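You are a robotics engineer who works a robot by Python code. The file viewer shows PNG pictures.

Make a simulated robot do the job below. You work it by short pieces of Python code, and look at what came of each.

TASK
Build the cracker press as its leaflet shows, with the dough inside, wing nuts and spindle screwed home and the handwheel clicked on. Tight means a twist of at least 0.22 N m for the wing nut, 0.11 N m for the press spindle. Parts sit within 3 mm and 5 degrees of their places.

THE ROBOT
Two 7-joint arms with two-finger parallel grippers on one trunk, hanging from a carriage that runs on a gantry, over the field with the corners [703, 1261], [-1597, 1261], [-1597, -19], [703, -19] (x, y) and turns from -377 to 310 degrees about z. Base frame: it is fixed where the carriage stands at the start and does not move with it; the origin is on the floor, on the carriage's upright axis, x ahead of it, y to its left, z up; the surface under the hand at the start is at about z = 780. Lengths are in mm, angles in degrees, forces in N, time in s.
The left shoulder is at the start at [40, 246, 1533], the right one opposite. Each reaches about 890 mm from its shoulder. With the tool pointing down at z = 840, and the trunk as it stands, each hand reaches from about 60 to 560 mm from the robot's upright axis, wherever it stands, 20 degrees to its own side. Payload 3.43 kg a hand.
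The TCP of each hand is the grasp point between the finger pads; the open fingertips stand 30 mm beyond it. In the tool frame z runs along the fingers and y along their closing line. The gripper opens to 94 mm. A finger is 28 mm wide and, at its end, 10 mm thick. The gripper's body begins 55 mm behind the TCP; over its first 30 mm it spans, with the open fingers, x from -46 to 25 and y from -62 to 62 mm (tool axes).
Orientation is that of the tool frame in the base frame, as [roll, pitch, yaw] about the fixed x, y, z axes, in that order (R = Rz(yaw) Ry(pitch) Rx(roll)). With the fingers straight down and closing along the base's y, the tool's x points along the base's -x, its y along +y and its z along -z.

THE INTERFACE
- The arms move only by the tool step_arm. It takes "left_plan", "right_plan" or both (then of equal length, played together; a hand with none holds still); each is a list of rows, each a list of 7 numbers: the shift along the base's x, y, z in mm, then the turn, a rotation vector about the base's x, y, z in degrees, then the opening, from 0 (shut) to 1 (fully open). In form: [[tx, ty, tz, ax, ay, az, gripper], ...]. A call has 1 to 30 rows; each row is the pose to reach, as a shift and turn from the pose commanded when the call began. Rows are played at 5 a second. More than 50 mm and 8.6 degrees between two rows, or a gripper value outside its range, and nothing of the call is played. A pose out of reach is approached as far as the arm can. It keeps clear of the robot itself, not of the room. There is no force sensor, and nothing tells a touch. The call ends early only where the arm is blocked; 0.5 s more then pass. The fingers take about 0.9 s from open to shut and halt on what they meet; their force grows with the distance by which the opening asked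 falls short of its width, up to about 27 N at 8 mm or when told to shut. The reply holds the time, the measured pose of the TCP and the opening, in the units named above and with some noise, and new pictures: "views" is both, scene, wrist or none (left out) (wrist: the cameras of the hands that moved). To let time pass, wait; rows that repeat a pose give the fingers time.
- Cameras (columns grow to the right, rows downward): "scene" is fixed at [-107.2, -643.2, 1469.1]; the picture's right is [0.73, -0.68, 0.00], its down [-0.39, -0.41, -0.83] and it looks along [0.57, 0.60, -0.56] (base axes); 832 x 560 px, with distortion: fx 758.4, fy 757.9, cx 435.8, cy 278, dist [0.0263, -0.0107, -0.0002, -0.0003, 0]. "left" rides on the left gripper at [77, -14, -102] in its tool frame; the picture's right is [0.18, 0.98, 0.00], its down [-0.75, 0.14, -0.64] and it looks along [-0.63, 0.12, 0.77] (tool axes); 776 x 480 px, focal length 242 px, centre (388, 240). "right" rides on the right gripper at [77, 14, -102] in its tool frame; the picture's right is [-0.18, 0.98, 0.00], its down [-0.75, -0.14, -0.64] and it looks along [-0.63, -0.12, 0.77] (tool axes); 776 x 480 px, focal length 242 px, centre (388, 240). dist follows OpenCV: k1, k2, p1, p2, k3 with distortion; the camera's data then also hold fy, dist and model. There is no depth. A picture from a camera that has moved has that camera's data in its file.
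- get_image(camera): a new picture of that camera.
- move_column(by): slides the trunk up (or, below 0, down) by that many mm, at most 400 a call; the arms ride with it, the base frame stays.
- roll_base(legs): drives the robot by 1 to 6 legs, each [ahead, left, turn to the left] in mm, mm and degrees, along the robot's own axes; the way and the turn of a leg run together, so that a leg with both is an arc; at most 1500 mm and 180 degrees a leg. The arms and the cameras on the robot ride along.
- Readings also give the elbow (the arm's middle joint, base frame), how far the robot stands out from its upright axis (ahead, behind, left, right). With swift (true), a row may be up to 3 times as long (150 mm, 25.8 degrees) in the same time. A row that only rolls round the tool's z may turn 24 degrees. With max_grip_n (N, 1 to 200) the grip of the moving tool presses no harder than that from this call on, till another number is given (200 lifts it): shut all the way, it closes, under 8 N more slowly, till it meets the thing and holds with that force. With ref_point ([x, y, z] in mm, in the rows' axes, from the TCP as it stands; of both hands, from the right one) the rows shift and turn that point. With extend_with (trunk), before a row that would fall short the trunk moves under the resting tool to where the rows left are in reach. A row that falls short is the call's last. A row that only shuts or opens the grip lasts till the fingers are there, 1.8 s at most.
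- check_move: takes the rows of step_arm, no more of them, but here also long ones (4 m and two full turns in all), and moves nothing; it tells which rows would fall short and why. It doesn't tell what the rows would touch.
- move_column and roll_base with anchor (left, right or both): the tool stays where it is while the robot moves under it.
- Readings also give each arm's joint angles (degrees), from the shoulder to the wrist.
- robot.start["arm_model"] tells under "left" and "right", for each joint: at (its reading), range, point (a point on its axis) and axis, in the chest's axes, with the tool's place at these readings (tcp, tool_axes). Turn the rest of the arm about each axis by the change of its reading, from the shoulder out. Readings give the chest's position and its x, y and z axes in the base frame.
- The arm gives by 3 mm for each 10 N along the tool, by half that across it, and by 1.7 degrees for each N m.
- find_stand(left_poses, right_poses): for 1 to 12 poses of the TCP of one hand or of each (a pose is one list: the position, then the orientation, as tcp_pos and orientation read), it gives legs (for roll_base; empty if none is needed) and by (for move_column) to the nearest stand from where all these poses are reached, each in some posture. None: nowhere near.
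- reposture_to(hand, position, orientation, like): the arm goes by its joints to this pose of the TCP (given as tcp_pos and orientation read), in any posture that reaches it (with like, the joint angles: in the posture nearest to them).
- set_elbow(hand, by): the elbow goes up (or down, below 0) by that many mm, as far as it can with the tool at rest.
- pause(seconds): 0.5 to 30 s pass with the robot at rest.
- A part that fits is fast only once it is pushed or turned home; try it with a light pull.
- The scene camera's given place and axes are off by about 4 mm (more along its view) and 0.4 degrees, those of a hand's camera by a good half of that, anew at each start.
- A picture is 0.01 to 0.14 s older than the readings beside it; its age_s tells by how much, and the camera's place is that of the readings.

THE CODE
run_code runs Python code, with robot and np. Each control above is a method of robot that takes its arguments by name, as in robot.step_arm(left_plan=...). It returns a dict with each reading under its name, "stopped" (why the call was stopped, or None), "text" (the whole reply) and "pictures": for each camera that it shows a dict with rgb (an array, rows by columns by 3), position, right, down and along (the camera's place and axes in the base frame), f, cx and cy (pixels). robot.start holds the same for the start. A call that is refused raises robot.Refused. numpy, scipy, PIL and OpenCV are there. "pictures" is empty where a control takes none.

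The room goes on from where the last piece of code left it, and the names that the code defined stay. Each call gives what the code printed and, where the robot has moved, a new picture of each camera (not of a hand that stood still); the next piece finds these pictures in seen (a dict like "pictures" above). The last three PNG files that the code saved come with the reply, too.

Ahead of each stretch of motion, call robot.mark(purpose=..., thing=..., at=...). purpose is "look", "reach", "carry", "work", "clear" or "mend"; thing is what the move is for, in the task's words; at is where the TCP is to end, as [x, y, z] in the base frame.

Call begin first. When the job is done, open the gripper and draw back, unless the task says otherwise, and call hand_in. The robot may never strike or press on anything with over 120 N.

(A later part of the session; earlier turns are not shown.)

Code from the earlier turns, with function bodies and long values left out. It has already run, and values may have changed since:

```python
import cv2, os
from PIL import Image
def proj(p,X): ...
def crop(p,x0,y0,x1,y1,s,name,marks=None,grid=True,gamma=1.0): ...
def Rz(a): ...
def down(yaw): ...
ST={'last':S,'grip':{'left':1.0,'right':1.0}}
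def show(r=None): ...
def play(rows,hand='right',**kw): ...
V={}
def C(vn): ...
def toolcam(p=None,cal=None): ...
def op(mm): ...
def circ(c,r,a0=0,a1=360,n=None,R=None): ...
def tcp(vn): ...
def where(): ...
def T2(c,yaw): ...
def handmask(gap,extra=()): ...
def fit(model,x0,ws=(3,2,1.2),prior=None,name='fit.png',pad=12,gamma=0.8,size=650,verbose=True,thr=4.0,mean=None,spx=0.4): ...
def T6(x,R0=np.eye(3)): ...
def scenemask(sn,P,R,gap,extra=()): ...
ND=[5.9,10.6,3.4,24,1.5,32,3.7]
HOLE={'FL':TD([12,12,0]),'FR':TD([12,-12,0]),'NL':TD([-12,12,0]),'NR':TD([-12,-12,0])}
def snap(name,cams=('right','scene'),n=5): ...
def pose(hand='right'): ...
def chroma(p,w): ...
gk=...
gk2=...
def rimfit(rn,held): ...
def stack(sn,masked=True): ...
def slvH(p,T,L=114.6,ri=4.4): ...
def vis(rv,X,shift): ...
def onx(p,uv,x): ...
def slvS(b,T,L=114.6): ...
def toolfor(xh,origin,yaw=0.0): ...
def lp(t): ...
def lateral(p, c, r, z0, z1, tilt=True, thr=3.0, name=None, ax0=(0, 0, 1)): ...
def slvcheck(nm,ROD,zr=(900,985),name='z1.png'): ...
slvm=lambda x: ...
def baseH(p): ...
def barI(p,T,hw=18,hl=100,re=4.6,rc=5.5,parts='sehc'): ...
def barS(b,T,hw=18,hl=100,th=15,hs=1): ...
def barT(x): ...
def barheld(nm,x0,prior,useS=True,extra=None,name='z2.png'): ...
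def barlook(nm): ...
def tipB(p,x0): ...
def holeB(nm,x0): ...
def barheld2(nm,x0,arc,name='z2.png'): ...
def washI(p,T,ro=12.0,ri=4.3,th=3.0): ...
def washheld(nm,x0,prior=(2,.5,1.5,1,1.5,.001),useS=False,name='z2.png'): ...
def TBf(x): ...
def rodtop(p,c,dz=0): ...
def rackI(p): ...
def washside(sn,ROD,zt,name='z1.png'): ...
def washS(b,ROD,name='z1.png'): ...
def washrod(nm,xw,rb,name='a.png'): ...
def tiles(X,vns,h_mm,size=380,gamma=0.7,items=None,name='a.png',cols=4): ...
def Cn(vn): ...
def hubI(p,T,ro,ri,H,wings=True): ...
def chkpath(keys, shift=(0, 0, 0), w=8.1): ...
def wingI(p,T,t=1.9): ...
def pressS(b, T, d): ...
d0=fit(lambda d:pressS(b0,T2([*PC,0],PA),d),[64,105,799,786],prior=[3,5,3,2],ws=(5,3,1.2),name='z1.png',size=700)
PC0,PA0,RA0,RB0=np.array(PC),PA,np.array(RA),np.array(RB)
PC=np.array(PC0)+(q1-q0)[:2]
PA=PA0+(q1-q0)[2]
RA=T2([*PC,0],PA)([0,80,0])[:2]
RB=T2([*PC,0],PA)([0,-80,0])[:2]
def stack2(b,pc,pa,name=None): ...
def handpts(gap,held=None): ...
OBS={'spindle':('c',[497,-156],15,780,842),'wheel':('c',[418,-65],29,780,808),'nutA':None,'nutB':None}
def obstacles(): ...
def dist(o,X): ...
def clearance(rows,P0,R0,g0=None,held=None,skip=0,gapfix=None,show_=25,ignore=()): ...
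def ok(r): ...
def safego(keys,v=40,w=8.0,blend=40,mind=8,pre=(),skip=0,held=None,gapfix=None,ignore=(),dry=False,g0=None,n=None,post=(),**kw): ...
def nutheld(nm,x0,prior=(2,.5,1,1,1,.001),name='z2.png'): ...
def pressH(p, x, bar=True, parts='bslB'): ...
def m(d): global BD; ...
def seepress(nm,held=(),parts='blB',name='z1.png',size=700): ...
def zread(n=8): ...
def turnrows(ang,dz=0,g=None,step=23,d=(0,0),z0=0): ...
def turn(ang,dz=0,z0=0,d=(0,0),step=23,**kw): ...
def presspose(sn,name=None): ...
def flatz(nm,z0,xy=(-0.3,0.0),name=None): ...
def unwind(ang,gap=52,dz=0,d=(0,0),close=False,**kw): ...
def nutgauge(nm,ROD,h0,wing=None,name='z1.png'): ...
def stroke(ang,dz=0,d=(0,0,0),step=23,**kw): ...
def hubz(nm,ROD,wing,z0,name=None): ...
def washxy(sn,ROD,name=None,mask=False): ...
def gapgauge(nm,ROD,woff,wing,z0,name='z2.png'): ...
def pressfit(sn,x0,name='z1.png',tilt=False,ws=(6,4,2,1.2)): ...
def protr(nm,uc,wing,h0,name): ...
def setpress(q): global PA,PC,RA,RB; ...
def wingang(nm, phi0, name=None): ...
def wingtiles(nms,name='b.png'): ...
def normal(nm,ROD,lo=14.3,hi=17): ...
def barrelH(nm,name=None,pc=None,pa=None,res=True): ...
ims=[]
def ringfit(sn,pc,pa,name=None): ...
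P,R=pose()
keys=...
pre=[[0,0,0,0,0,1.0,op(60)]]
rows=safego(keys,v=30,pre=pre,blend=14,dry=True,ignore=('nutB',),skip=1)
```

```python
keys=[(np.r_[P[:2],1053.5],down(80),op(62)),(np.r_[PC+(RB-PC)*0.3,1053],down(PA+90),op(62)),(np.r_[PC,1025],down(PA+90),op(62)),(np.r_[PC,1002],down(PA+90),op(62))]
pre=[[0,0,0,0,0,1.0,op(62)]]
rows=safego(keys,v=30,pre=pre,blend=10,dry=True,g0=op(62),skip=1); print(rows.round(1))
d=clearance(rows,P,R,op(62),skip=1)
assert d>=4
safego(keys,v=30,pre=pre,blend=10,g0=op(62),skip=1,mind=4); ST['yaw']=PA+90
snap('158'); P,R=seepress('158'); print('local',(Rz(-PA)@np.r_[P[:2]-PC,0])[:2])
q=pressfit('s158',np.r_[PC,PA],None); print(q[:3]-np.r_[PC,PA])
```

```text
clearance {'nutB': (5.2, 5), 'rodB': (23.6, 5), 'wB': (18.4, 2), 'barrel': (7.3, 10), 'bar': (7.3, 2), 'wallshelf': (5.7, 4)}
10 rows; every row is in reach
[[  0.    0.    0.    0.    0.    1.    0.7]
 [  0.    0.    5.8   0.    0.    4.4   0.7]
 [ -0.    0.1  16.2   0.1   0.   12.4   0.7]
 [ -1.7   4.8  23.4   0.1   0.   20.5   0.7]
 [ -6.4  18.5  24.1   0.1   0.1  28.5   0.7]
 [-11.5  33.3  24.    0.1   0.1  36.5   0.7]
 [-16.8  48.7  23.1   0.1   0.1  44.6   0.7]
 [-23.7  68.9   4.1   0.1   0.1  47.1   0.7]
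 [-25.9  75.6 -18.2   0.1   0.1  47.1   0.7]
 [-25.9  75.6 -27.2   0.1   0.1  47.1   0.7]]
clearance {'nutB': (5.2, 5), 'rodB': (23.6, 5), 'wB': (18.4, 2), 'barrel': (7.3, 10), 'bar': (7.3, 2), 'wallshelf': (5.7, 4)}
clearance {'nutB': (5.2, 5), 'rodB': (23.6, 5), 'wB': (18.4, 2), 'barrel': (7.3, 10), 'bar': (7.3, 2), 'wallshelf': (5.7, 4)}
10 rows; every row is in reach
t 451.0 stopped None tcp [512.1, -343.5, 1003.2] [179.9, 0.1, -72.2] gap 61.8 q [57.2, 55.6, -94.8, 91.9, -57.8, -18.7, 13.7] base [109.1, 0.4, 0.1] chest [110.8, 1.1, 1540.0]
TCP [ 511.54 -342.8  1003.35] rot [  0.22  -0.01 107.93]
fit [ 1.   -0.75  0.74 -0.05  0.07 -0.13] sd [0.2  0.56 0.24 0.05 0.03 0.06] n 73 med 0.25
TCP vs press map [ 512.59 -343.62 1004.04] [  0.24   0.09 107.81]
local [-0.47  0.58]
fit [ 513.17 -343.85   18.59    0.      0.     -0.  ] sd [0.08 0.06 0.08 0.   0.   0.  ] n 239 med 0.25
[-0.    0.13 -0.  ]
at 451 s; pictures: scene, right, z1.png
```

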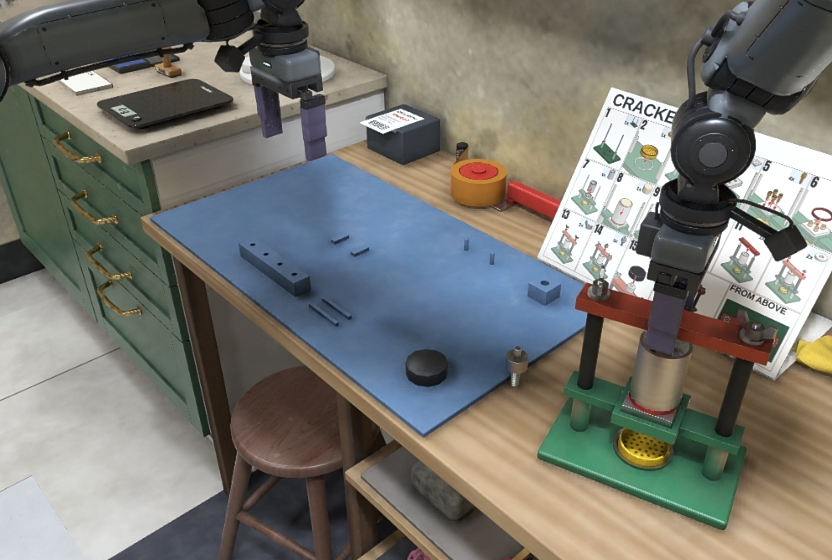

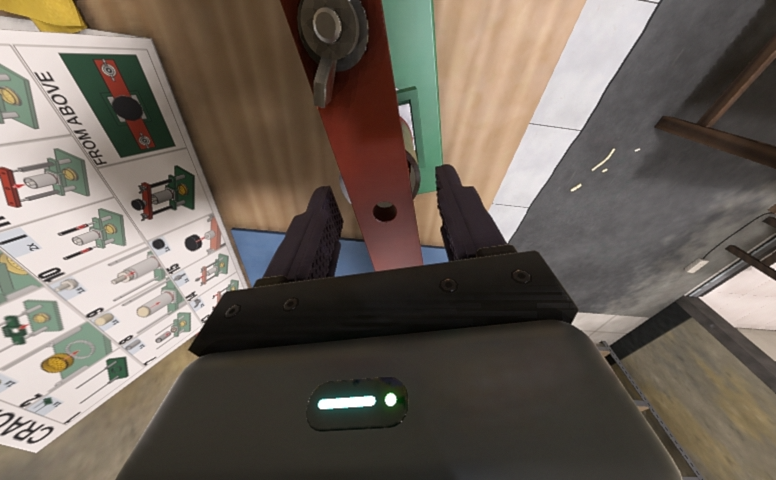

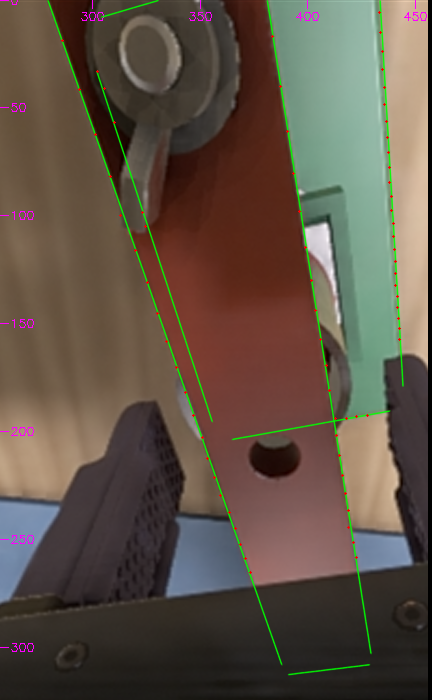

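```python
d=[0.6,-0.4,-2.5]
rows=[[*d,0,0,0.7,op(44)],[*d,0,0,0.7,0.0],[d[0],d[1],d[2]+3,0,0,0.7,0.0],[d[0],d[1],d[2]+7,0,0,0.7,0.0],[d[0],d[1],d[2]+11,0,0,0.7,0.0],[d[0],d[1],d[2]+13,0,0,0.7,0.0]]
r=play(np.array(rows),views='none'); show(r); ok(r); where()
snap('159'); q=pressfit('s159',np.r_[PC,PA],'z1.png',tilt=True); print(q, q[:3]-np.r_[PC,PA])
```

```text
t 453.1 stopped None tcp [513.3, -344.7, 1005.2] [-179.9, -0.2, -71.3] gap 33.6 q [57.4, 55.7, -94.7, 92.1, -58.1, -18.9, 13.1] base [109.2, 0.4, 0.1] chest [110.5, 1.5, 1539.9]
TCP [ 512.42 -343.69 1005.17] rot [ -0.02   0.2  108.63]
fit [ 512.09 -344.97   18.68    0.13   -0.17    1.62] sd [0.33 0.18 0.08 0.02 0.04 0.42] n 241 med 0.15
[ 512.12 -345.02   18.68    0.13   -0.17    1.62] [-1.09 -0.99  0.09]
at 453 s; pictures: scene, right, z1.png
```

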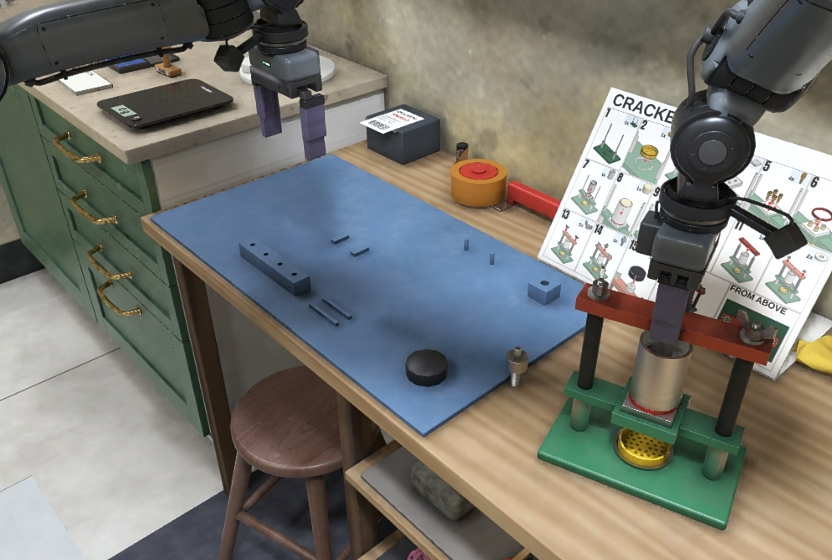

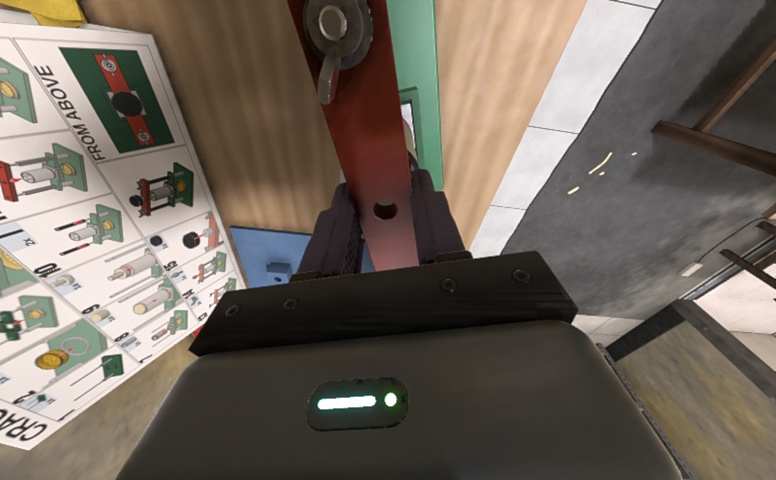

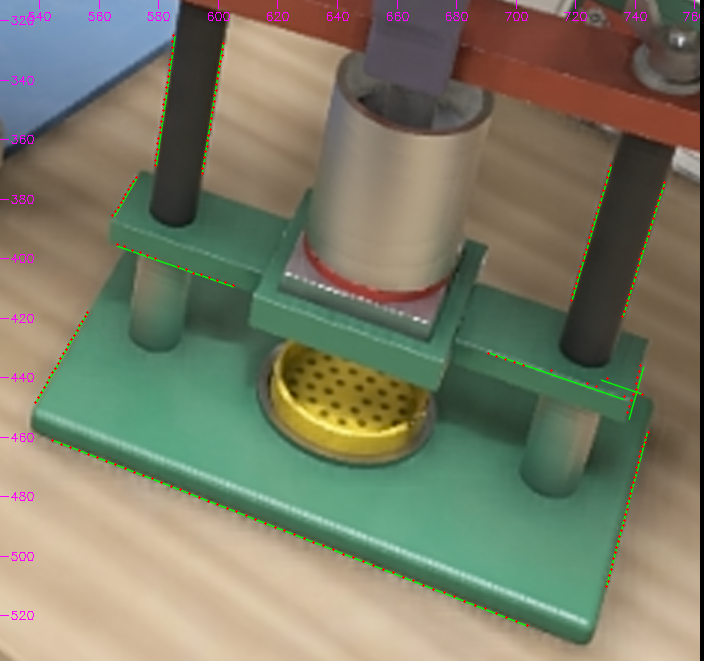

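```python
dv=PC0-PC; u=dv/np.linalg.norm(dv); print(dv,u)
robot.mark(purpose='mend',thing='press (slide it back to its place)',at=[float(PC0[0]),float(PC0[1]),1005.0])
rows=np.array([[*(u*14*t),0,0,0,-3.0*t,0.0] for t in (0.12,0.32,0.55,0.78,0.94,1.0)])
r=play(rows,views='none'); show(r); ok(r); where()
snap('160'); q=pressfit('s160',np.r_[PC+u*4,PA-1.5],'z1.png',tilt=True); print(q, q[:3]-np.r_[PC,PA])
```

```text
[-42.67 -20.56] [-0.9  -0.43]
t 454.6 stopped None tcp [503.5, -348.7, 1007.4] [-179.0, 0.1, -73.8] gap 33.8 q [56.4, 58.2, -94.2, 94.8, -56.7, -19.8, 15.0] base [109.2, 0.4, 0.1] chest [111.1, 1.6, 1540.0]
TCP [ 503.64 -348.44 1006.94] rot [ -0.58  -0.8  106.24]
fit [ 507.93 -348.87   16.53    0.08   -0.01    2.09] sd [0.34 0.17 0.08 0.02 0.04 0.42] n 249 med 0.16
[ 507.96 -348.91   16.52    0.08   -0.01    2.09] [-5.25 -4.89 -2.07]
at 455 s; pictures: scene, right, z1.png
```

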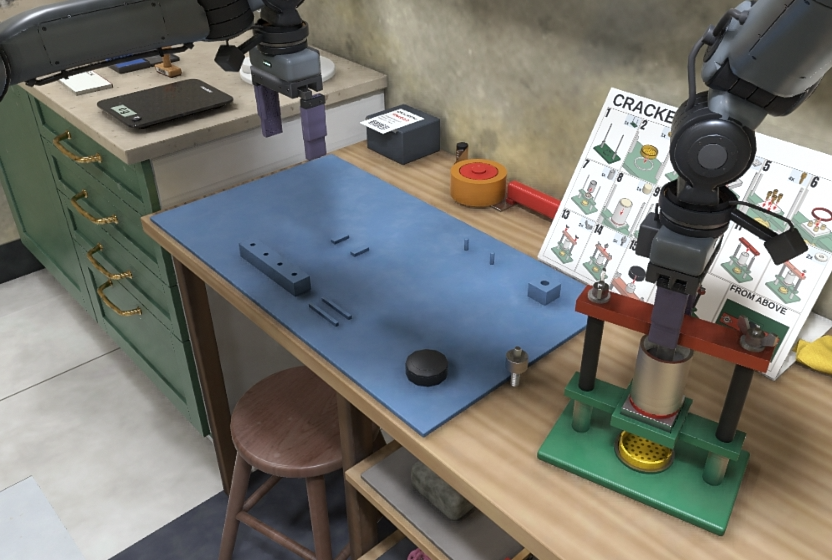

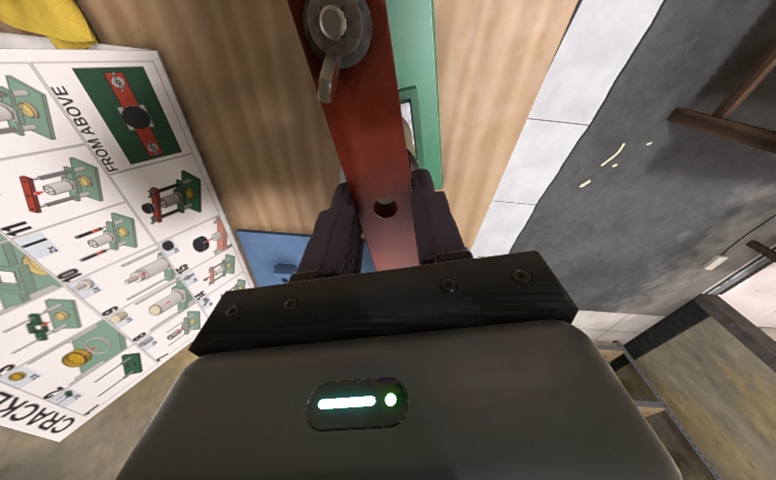

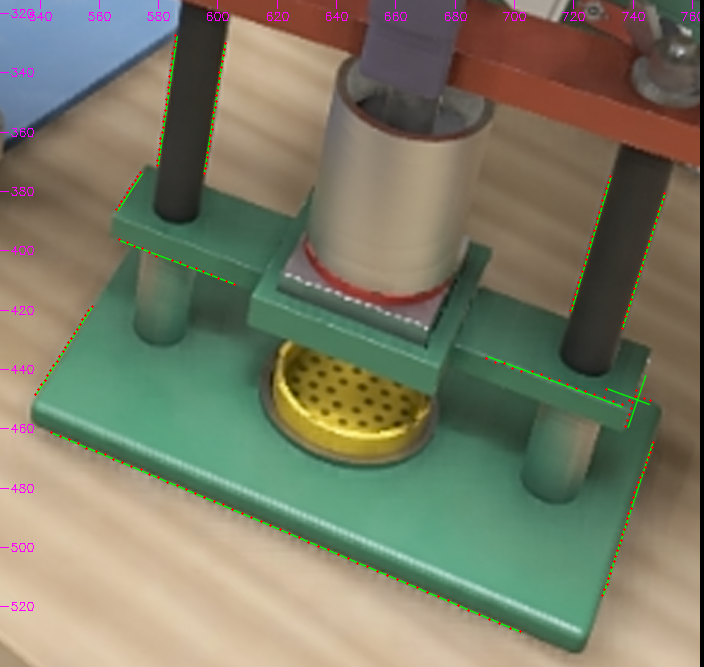

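```python
rows=np.array([[*(u*20*t),0.6*t,0.3*min(1,2*t),0.9*min(1,2*t),-7.0*t,0.0] for t in (0.08,0.22,0.38,0.54,0.70,0.85,0.95,1.0)])
r=play(rows,views='none'); show(r); ok(r); where()
snap('161'); q=pressfit('s161',np.r_[PC+u*25,PA-9],'z1.png',tilt=True); print(q, q[:3]-np.r_[PC,PA])
```

```text
t 456.7 stopped None tcp [489.5, -358.8, 1009.8] [-179.1, 0.5, -80.3] gap 34.3 q [56.4, 61.1, -95.4, 97.7, -55.4, -19.8, 21.3] base [109.2, 0.4, 0.1] chest [112.4, 1.2, 1539.6]
TCP [ 488.84 -357.86 1010.03] rot [-0.26 -0.99 99.69]
fit [ 498.26 -357.2    10.49   -0.      0.23    0.64] sd [0.35 0.17 0.08 0.02 0.05 0.44] n 244 med 0.16
[ 498.3  -357.24   10.48   -0.      0.23    0.64] [-14.91 -13.22  -8.1 ]
at 457 s; pictures: scene, right, z1.png
```

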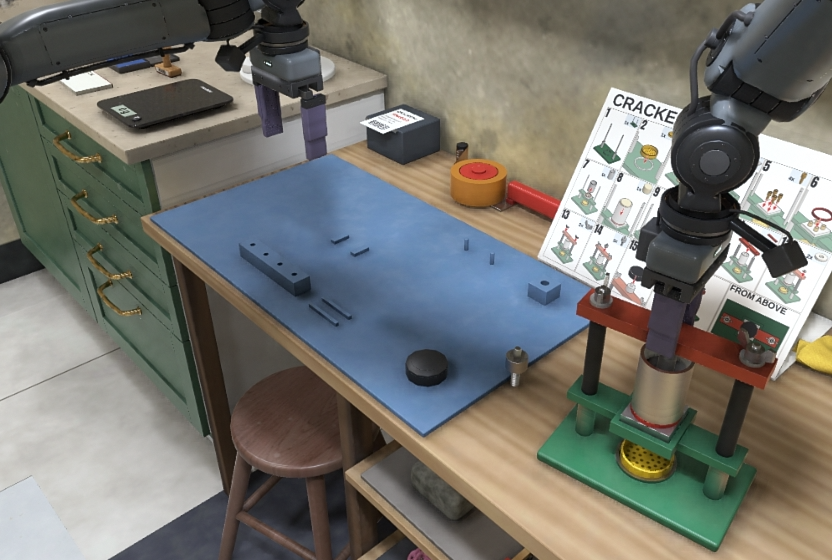

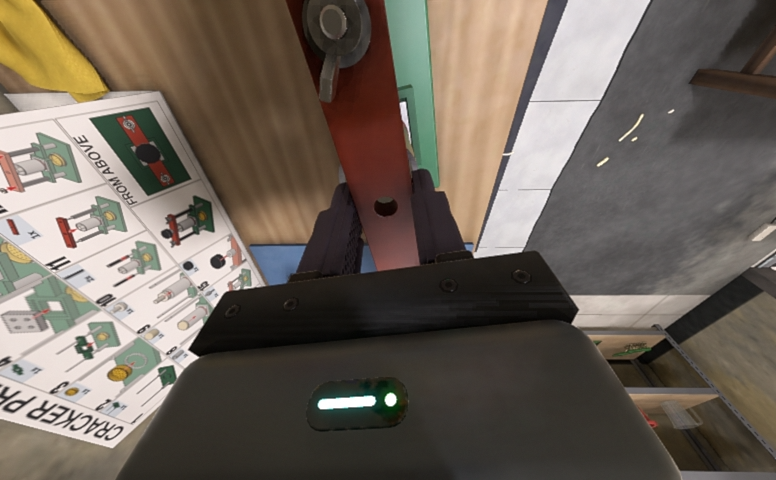

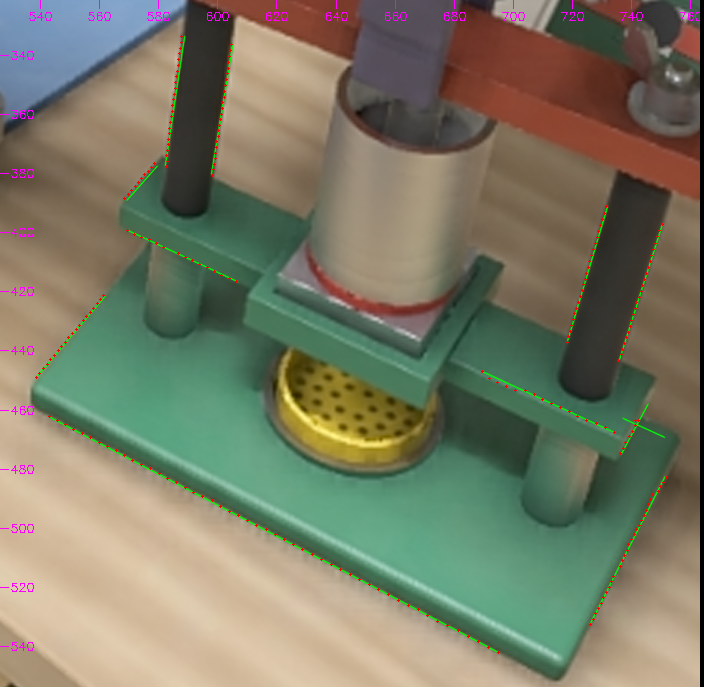

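```python
rows=np.array([[0,0,4.0*min(1,1.6*t),0,0,-5.8*t,0.0] for t in (0.1,0.3,0.5,0.7,0.9,1.0)])
r=play(rows,views='none'); show(r); ok(r); where()
snap('162')
def leanfit(nm,x0,name='z1.png'):
    # base position from the scene camera with the tilt tied to the bar being at the TCP
    sn='s'+nm; P,R=tcp('r'+nm); scenemask(sn,P,R,V['r'+nm]['read']['right_finger_gap']); b=C(sn)
    def m(x):
        d=P[:2]-x[:2]; rv=np.degrees([-d[1]/220,d[0]/220]); L=Rz(-x[2])@np.r_[d,0]; z=abs(L[0])/220*65+abs(L[1])/220*20
        T=T6(np.r_[x[0],x[1],785+z,rv,0],Rz(x[2])); return pressS(b,lambda X:T(np.array(X,float)-[0,0,785]),d0)
    x=fit(m,x0,prior=[10,10,10],ws=(5,3,2,1.2),name=name,size=700); print('base',x,'TCP-base',P[:2]-x[:2]); return x
leanfit('161',[497,-357,10.4],None); x=leanfit('162',[494,-357,5])
```

```text
t 458.0 stopped None tcp [484.8, -363.3, 1010.3] [-180.0, -0.3, -86.7] gap 33.5 q [55.9, 61.3, -94.5, 97.7, -57.0, -20.1, 27.7] base [109.1, 0.3, 0.1] chest [111.9, -0.5, 1538.8]
TCP [ 485.1  -362.64 1010.84] rot [-0.15  0.24 93.29]
fit [ 498.65 -357.24   10.02] sd [0.07 0.04 0.07] n 181 med 0.20
base [ 498.65 -357.24   10.02] TCP-base [-9.81 -0.63]
fit [ 493.3  -356.25    4.81] sd [0.09 0.04 0.09] n 107 med 0.25
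base [ 493.3  -356.25    4.81] TCP-base [-8.2  -6.39]
at 458 s; pictures: scene, right, z1.png
```

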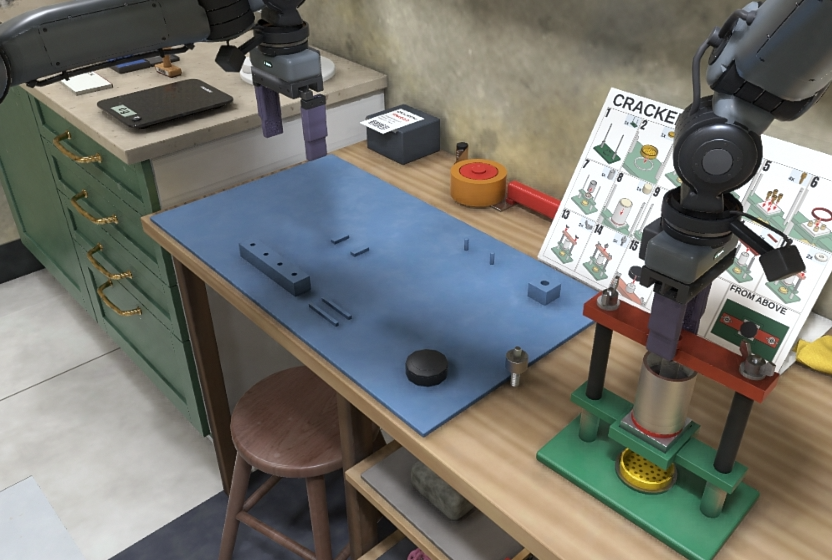

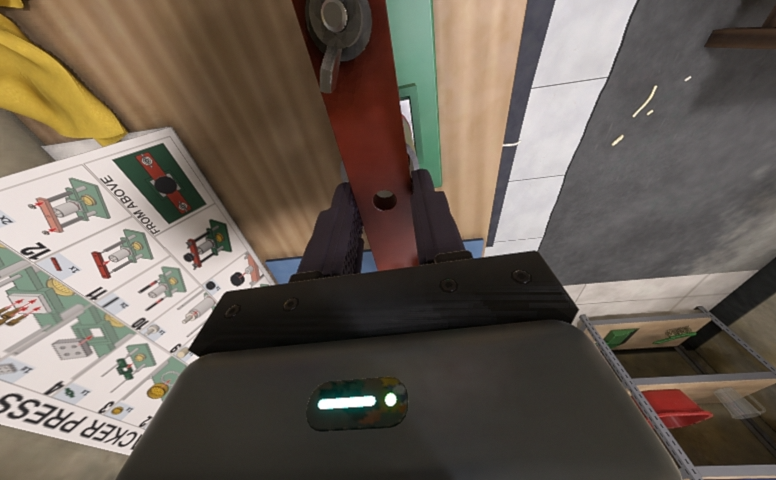

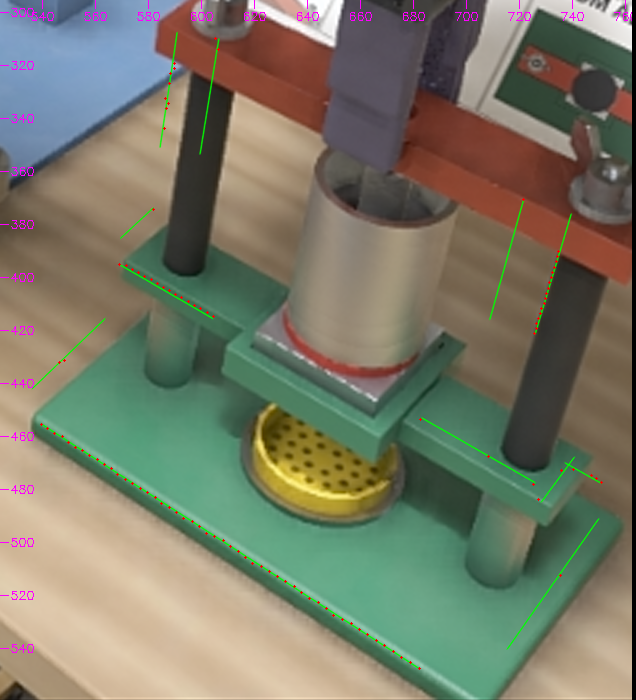

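```python
for x0 in ([486,-366,3.5],[483,-368,3.5]): x=leanfit('162',x0)
q=pressfit('s162',x,'z2.png',tilt=True); print(q)
for nm in ['158','159','160','161','162']:
    t=toolcam(); p=dict(t); p['rgb']=V['r'+nm]['rgb']
    print(nm, tcp('r'+nm)[0])
```

```text
fit [ 485.61 -366.38    2.47] sd [0.07 0.08 0.07] n 162 med 0.21
base [ 485.61 -366.38    2.47] TCP-base [-0.51  3.74]
fit [ 485.78 -367.4     2.  ] sd [0.07 0.03 0.07] n 196 med 0.24
base [ 485.78 -367.4     2.  ] TCP-base [-0.68  4.76]
fit [ 485.76 -366.3     3.38    0.05   -0.03    0.19] sd [0.3  0.13 0.06 0.02 0.04 0.37] n 254 med 0.12
[ 485.8  -366.34    3.37    0.05   -0.03    0.19]
158 [ 512.59 -343.62 1004.04]
159 [ 512.42 -343.69 1005.17]
160 [ 503.64 -348.44 1006.94]
161 [ 488.84 -357.86 1010.03]
162 [ 485.1  -362.64 1010.84]
at 458 s; pictures: z1.png, z2.png
```

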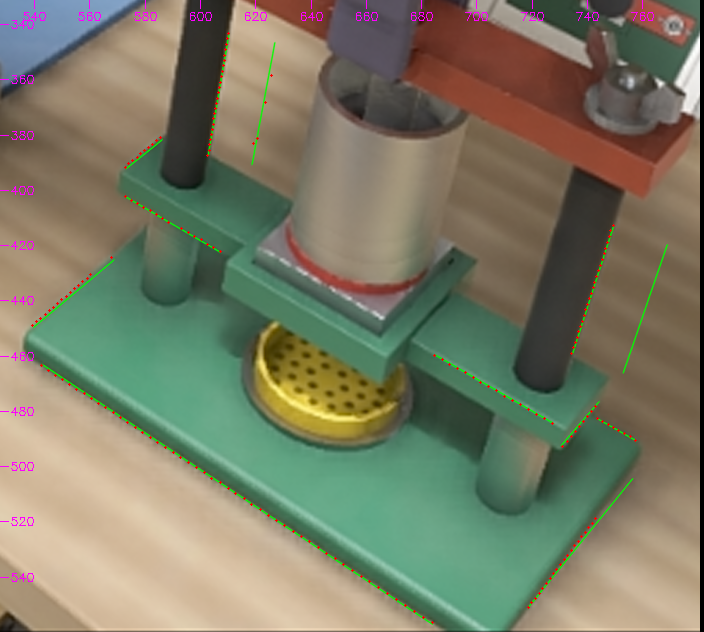

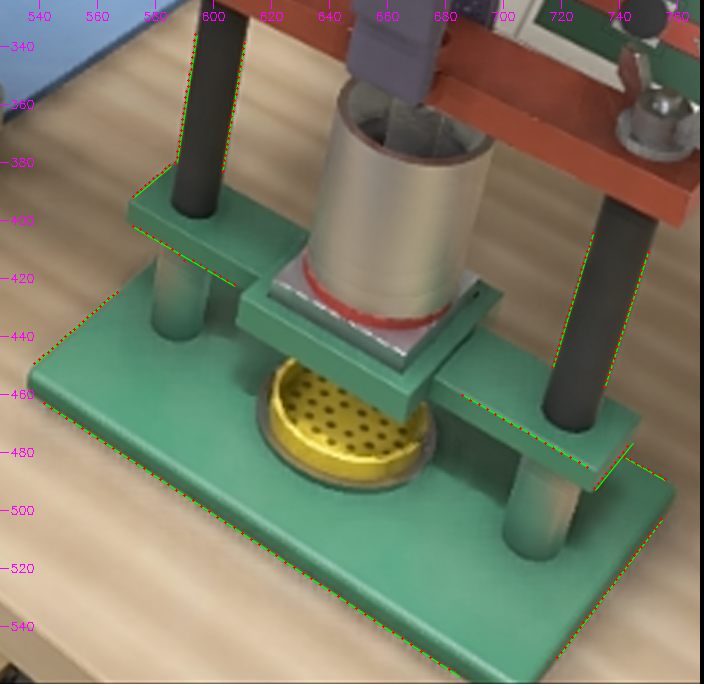

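```python
q=pressfit('s162',q[:3],None); setpress(q[:3]); OBS['nutA']=('c',RA,21.5,996,1019); OBS['nutB']=('c',RB,21.5,996,1019)
b=C('s162'); x,y=stack2(b,PC,PA,'z1.png'); ringfit('s162',PC,PA,'z2.png')
P,R=seepress('162',name='z3.png'); print('local',(Rz(-PA)@np.r_[P[:2]-PC,0])[:2])
```

```text
fit [ 485.77 -365.89    3.27    0.      0.      0.  ] sd [0.07 0.05 0.06 0.   0.   0.  ] n 255 med 0.18
press [ 485.81 -365.93] 3.2615618614363586 rods [ 481.26 -286.06] [ 490.36 -445.8 ] from start 15.3 mm
barrel [2.61 0.11] [-0.13  0.22] die [-0.12  0.34] -0.13918897533897345
fit [2.2 0.5] sd [0.18 0.16] n 25 med 0.09
fit [0.7  0.34 1.53 0.01 0.19 0.07] sd [0.11 0.58 0.25 0.06 0.04 0.06] n 75 med 0.26
TCP vs press map [ 485.36 -362.27 1012.35] [ 0.02  0.38 93.37]
local [-0.24  3.68]
at 458 s; pictures: z1.png, z2.png, z3.png
```

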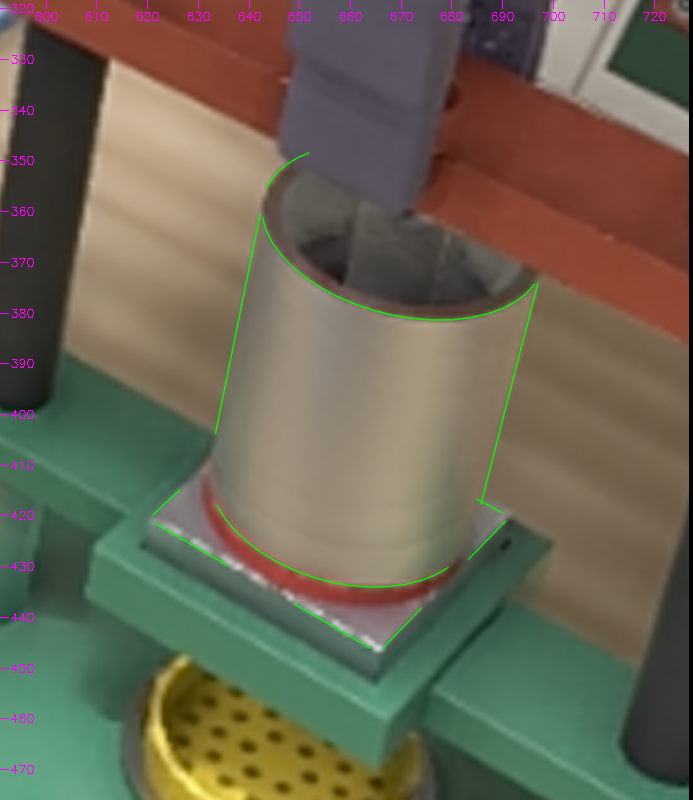

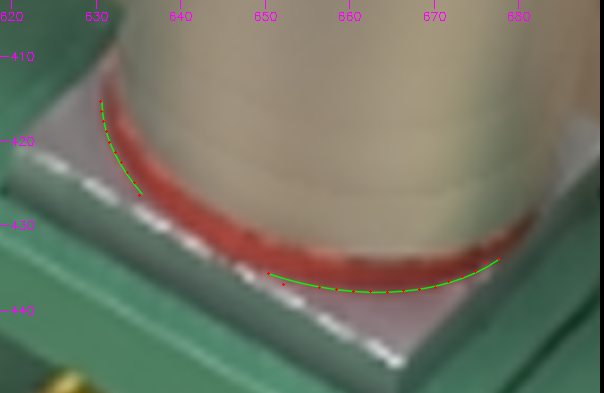

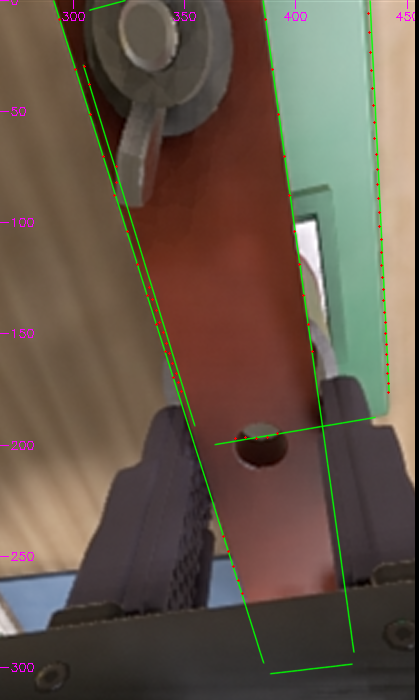

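```python
Pc=np.array([481.5,-358.0,1018.45]); Pm,Rm=pose(); print(Pm)
tg=T2([*PC,0],PA)([3.0,0.3,964.0]); print(tg)
rel=Pm-Pc+[0,0,-0.5]; rot=[-0.3,-0.9,0.45]
rows=[[*(rel*0.5),-0.15,-0.45,0.2,0.0],[*rel,*rot,0.0],[*rel,*rot,op(78)]]
e=tg-Pc
for t in (0.15,0.45,0.75,0.93,1.0):
    p_=rel*(1-t)+e*t; p_[:2]=rel[:2]+(e[:2]-rel[:2])*min(1,2*t); rows.append([*p_,*rot,op(78)])
rows=np.array(rows); print(rows.round(1))
d=clearance(rows,Pc,down(92.8),0.0,skip=3,show_=40); c=robot.check_move(right_plan=rows.round(4).tolist())['text']; print(c)
assert d>5 and 'every row' in c
robot.mark(purpose='mend',thing='barrel (re-centre it on the die)',at=[float(v) for v in tg])
r=play(rows,views='none'); show(r); ok(r); where()
snap('163'); q=pressfit('s163',np.r_[PC,PA],None); print(q[:3]-np.r_[PC,PA])
P,R=seepress('163',name='z3.png'); print('local',(Rz(-PA)@np.r_[P[:2]-PC,0])[:2])
```

```text
[ 485.36 -362.27 1012.35]
[ 488.79 -365.46  964.  ]
[[  1.9  -2.1  -3.3  -0.2  -0.4   0.2   0. ]
 [  3.9  -4.3  -6.6  -0.3  -0.9   0.4   0. ]
 [  3.9  -4.3  -6.6  -0.3  -0.9   0.4   0.8]
 [  4.9  -5.2 -13.8  -0.3  -0.9   0.4   0.8]
 [  6.9  -7.1 -28.1  -0.3  -0.9   0.4   0.8]
 [  7.3  -7.5 -42.5  -0.3  -0.9   0.4   0.8]
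 [  7.3  -7.5 -51.1  -0.3  -0.9   0.4   0.8]
 [  7.3  -7.5 -54.4  -0.3  -0.9   0.4   0.8]]
clearance {'nutA': (12.2, 8), 'nutB': (31.2, 8), 'rodA': (30.3, 8), 'rodB': (37.9, 8), 'wA': (30.6, 8), 'barrel': (6.5, 6), 'bar': (19.0, 6)}
every row is in reach
t 460.8 stopped None tcp [489.3, -367.0, 962.9] [-180.0, 0.2, -86.7] gap 78.0 q [51.7, 56.7, -95.3, 88.4, -50.8, -18.6, 22.6] base [109.1, 0.4, 0.1] chest [111.5, -0.1, 1538.8]
TCP [ 489.31 -365.93  962.37] rot [ 0.44 -0.19 93.27]
fit [ 485.83 -366.02    3.24    0.      0.     -0.  ] sd [0.07 0.05 0.06 0.   0.   0.  ] n 255 med 0.18
[ 0.06 -0.13 -0.03]
fit [ 0.59  0.32  0.76  0.01  0.05 -0.02] sd [0.06 0.5  0.12 0.05 0.03 0.05] n 52 med 0.11
TCP vs press map [ 489.85 -365.59  963.13] [ 0.48 -0.16 93.25]
local [4.05 0.11]
at 461 s; pictures: scene, right, z3.png
```

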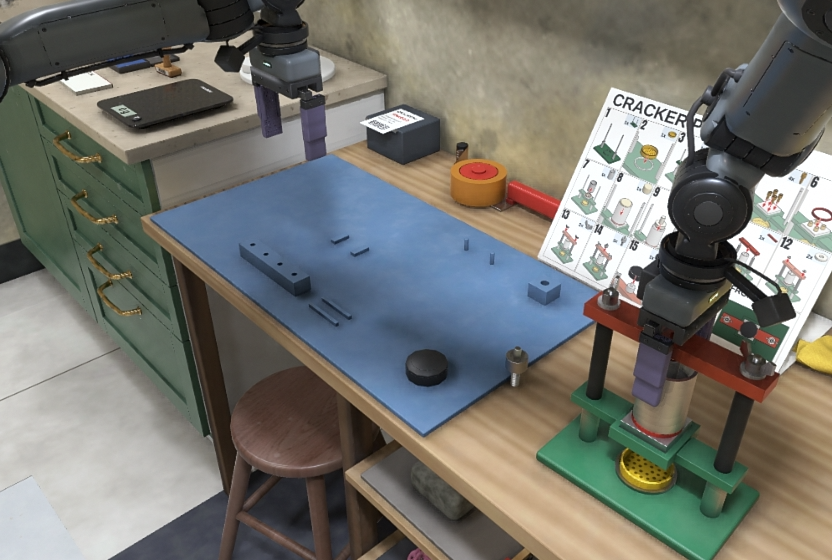

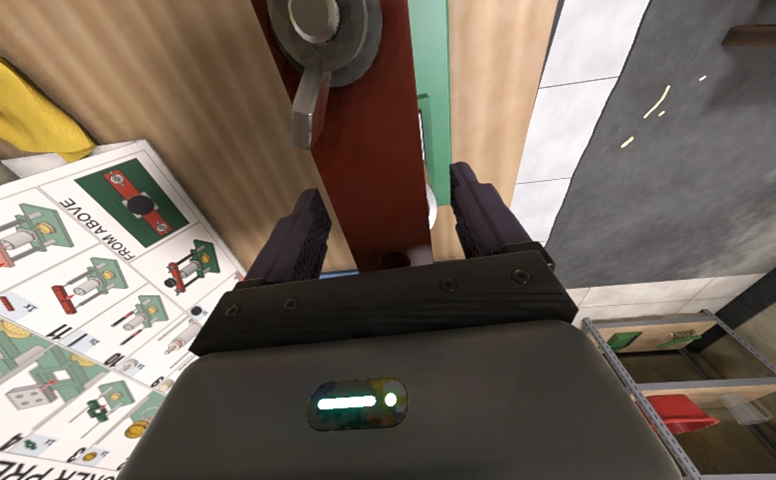

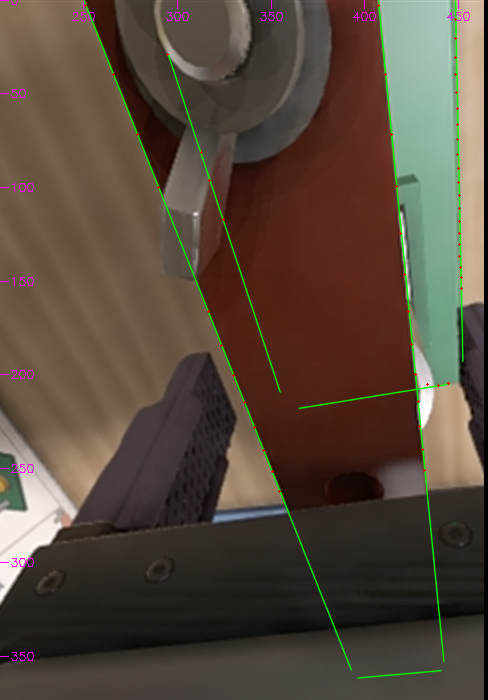

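```python
ex=Rz(PA)[:,0]; rot=[-0.4,0.15,0]
d0_=-1.0*ex
rows=[[*d0_,*rot,op(64)],[*d0_,*rot,0.0]]
for t in np.linspace(0,1,9)[1:]: rows.append([*(d0_-3.2*t*ex+[0,0,-0.4*min(1,3*t)]),*rot,0.0])
r=play(np.array(rows),views='none'); show(r); ok(r); where()
snap('164'); q=pressfit('s164',np.r_[PC,PA],None); print(q[:3]-np.r_[PC,PA])
x,y=stack2(C('s164'),PC,PA,'z1.png'); ringfit('s164',PC,PA,'z2.png')
P,R=seepress('164',name=None); print('local',(Rz(-PA)@np.r_[P[:2]-PC,0])[:2])
```

```text
t 463.9 stopped None tcp [486.5, -365.8, 961.9] [179.9, 0.0, -86.7] gap 55.3 q [51.5, 57.0, -95.3, 89.1, -50.8, -19.2, 22.9] base [109.2, 0.4, 0.1] chest [111.7, -0.1, 1538.8]
TCP [ 485.79 -365.01  962.53] rot [ 0.21  0.01 93.34]
fit [ 485.83 -366.02    3.24    0.      0.     -0.  ] sd [0.07 0.05 0.06 0.   0.   0.  ] n 255 med 0.18
[ 0.06 -0.13 -0.03]
barrel [-0.46  0.95] [-0.26  0.16] die [-0.16  0.34] -0.2278850808463635
fit [1.44 0.84] sd [0.21 0.17] n 25 med 0.15
fit [ 0.36  0.02  0.71 -0.    0.11 -0.06] sd [0.09 0.9  0.15 0.06 0.03 0.07] n 44 med 0.17
TCP vs press map [ 486.02 -365.01  963.22] [ 0.3   0.1  93.28]
local [0.26 0.91]
at 464 s; pictures: scene, right, z1.png, z2.png
```

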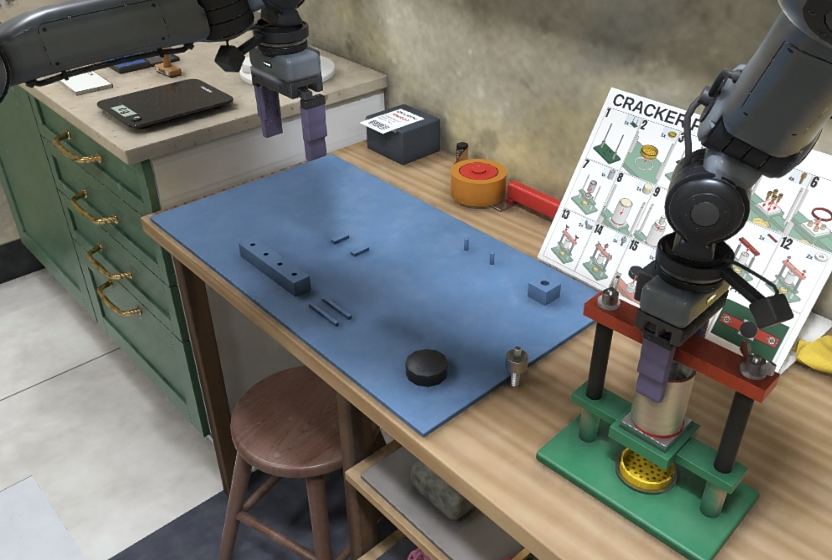

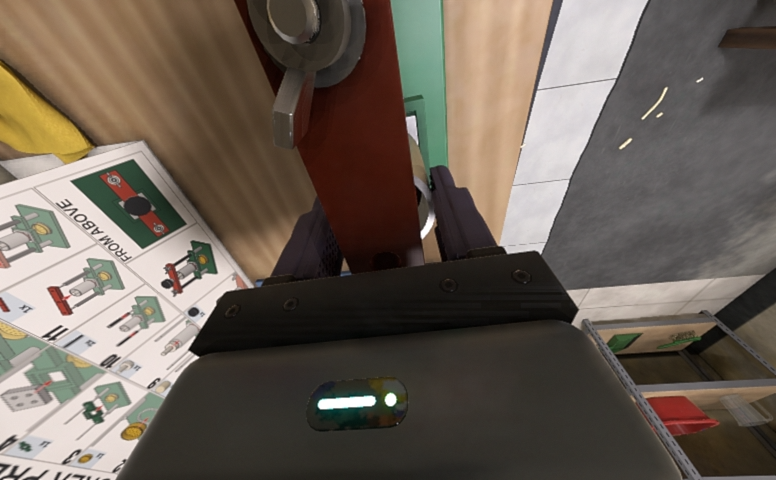

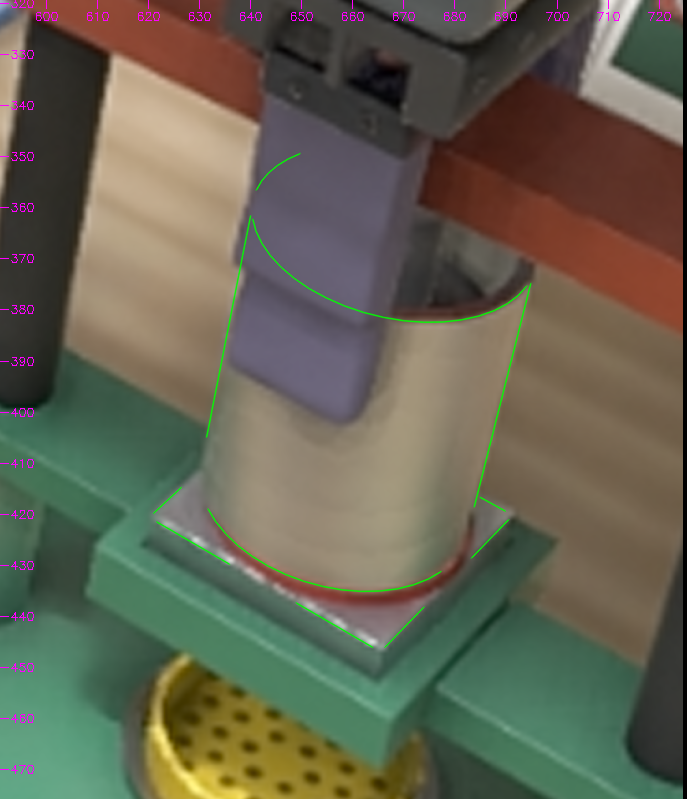

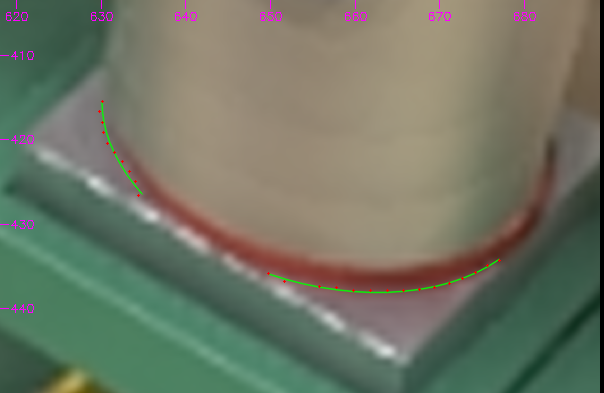

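```python
ex,ey=Rz(PA)[:,0],Rz(PA)[:,1]; up=np.array([0,0,1.])
robot.mark(purpose='mend',thing='ring and barrel (re-centre them on the die)',at=[float(PC[0]),float(PC[1]),961.0])
a=2.5*ex-0.5*ey
pts=[0.6*up,a*0.5+0.7*up,a+0.6*up,a-0.6*up,a-1.7*up]+[a-1.7*up-4.0*t*ex for t in np.linspace(0,1,9)[1:]]
r=play(np.array([[*p_,0,0,0,0.0] for p_ in pts]),views='none'); show(r); ok(r); where()
snap('165'); q=pressfit('s165',np.r_[PC,PA],None); print(q[:3]-np.r_[PC,PA])
x,y=stack2(C('s165'),PC,PA,'z1.png')
def stacktiles(nms,name='a.png'):
    u=proj(Cn('s'+nms[0]),np.array([[*PC,874.]]))[0]; ims=[]
    for nm in nms:
        o=crop(V['s'+nm],int(u[0]-38),int(u[1]-18),int(u[0]+38),int(u[1]+32),8,None,gamma=.8); cv2.putText(o,nm,(40,390),0,.7,(255,255,0),1); ims.append(o)
    Image.fromarray(np.hstack(ims)).save(name)
stacktiles(['163','164','165'])
```

```text
t 466.7 stopped None tcp [488.2, -367.8, 961.8] [-179.9, 0.0, -86.7] gap 55.3 q [51.4, 57.1, -95.2, 89.0, -50.6, -19.2, 22.7] base [109.2, 0.3, 0.1] chest [111.9, -0.2, 1538.8]
TCP [ 487.04 -367.04  961.7 ] rot [ 0.    0.03 93.28]
fit [ 485.83 -366.02    3.24    0.      0.     -0.  ] sd [0.07 0.05 0.06 0.   0.   0.  ] n 255 med 0.18
[ 0.06 -0.13 -0.02]
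barrel [ 0.77 -0.43] [-0.27  0.03] die [-0.08  0.34] -0.23414676907465592
at 467 s; pictures: scene, z1.png, a.png
```

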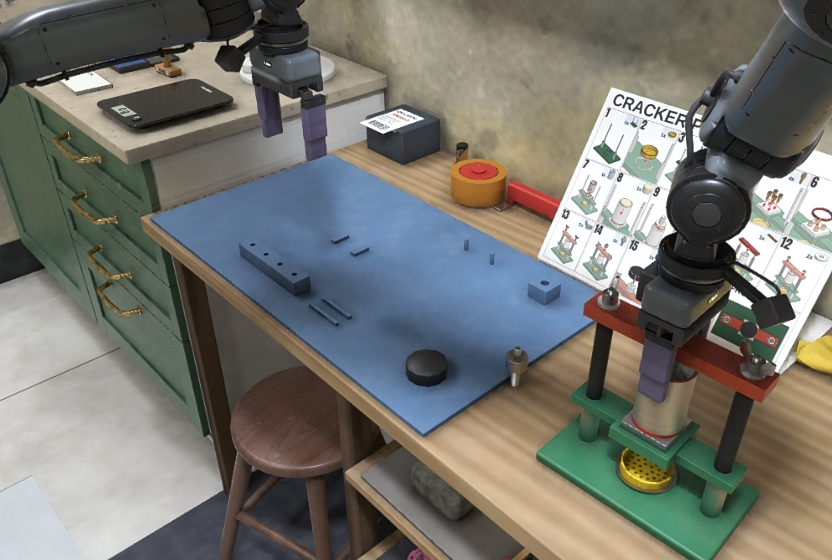

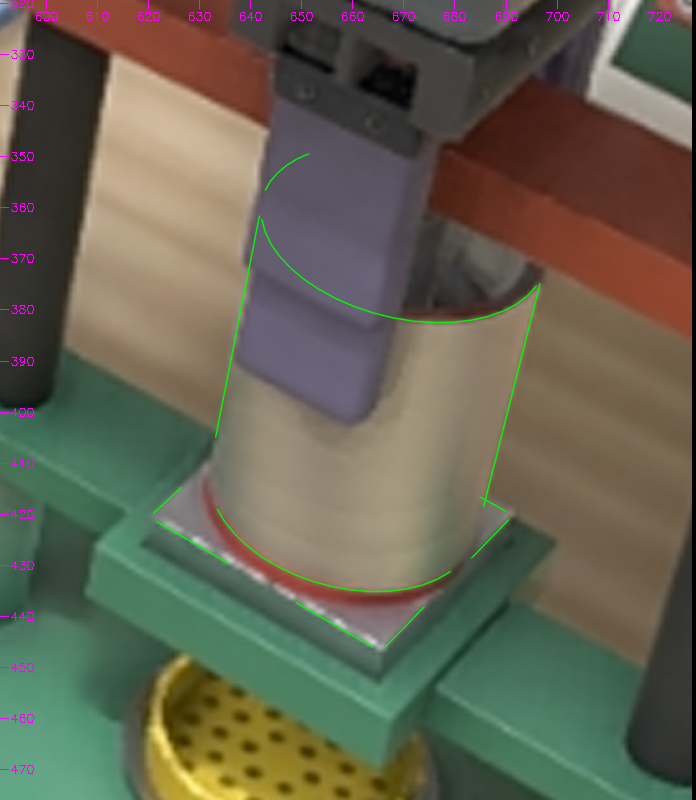

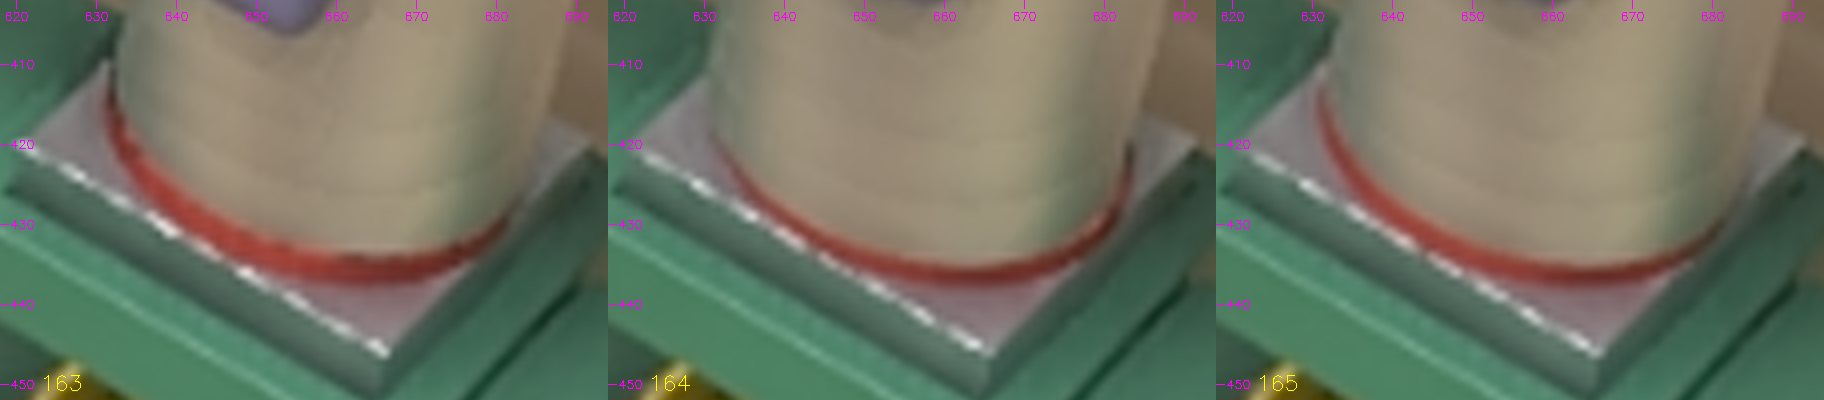

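```python
print(HOLE,ND)
ms=[]
PCo,PAo=np.array([513.21,-344.02]),18.588
def ringH(nm,arcs,pc,pa):
    p=chroma(C('r'+nm),[1,-1,0]); p['mask']=handmask(V['r'+nm]['read']['right_finger_gap']); T=T2([*pc,0],pa)
    def m(x):
        o=T([x[0],x[1],0]); return [(p,circ([o[0],o[1],873.4],28.1,pa+a0,pa+a1,12)) for a0,a1 in arcs]
    return m
ms=[ringH('152',[(-100,-45)],PCo,PAo),ringH('156',[(-175,-100)],PCo,PAo),ringH('157',[(-175,-100)],PCo,PAo),ringH('135',[(40,100)],PCo,PAo)]
x=fit(lambda x:sum([m(x) for m in ms],[]),[2,0.3],prior=[3,3],ws=(1.8,1.2,1),name='z1.png',size=450,thr=2)
ims=tiles(np.array([497,-156,812.]),['s157','r88','r98','r109','r125','r135','r137'],45) if False else None
```

```text
{'FL': array([ 481.47, -350.41,  873.4 ]), 'FR': array([ 482.58, -374.38,  873.4 ]), 'NL': array([ 457.49, -351.52,  873.4 ]), 'NR': array([ 458.6 , -375.49,  873.4 ])} [5.9, 10.6, 3.4, 24, 1.5, 32, 3.7]
fit [ 3.21 -0.17] sd [0.16 0.15] n 33 med 0.23
at 467 s; pictures: z1.png
```

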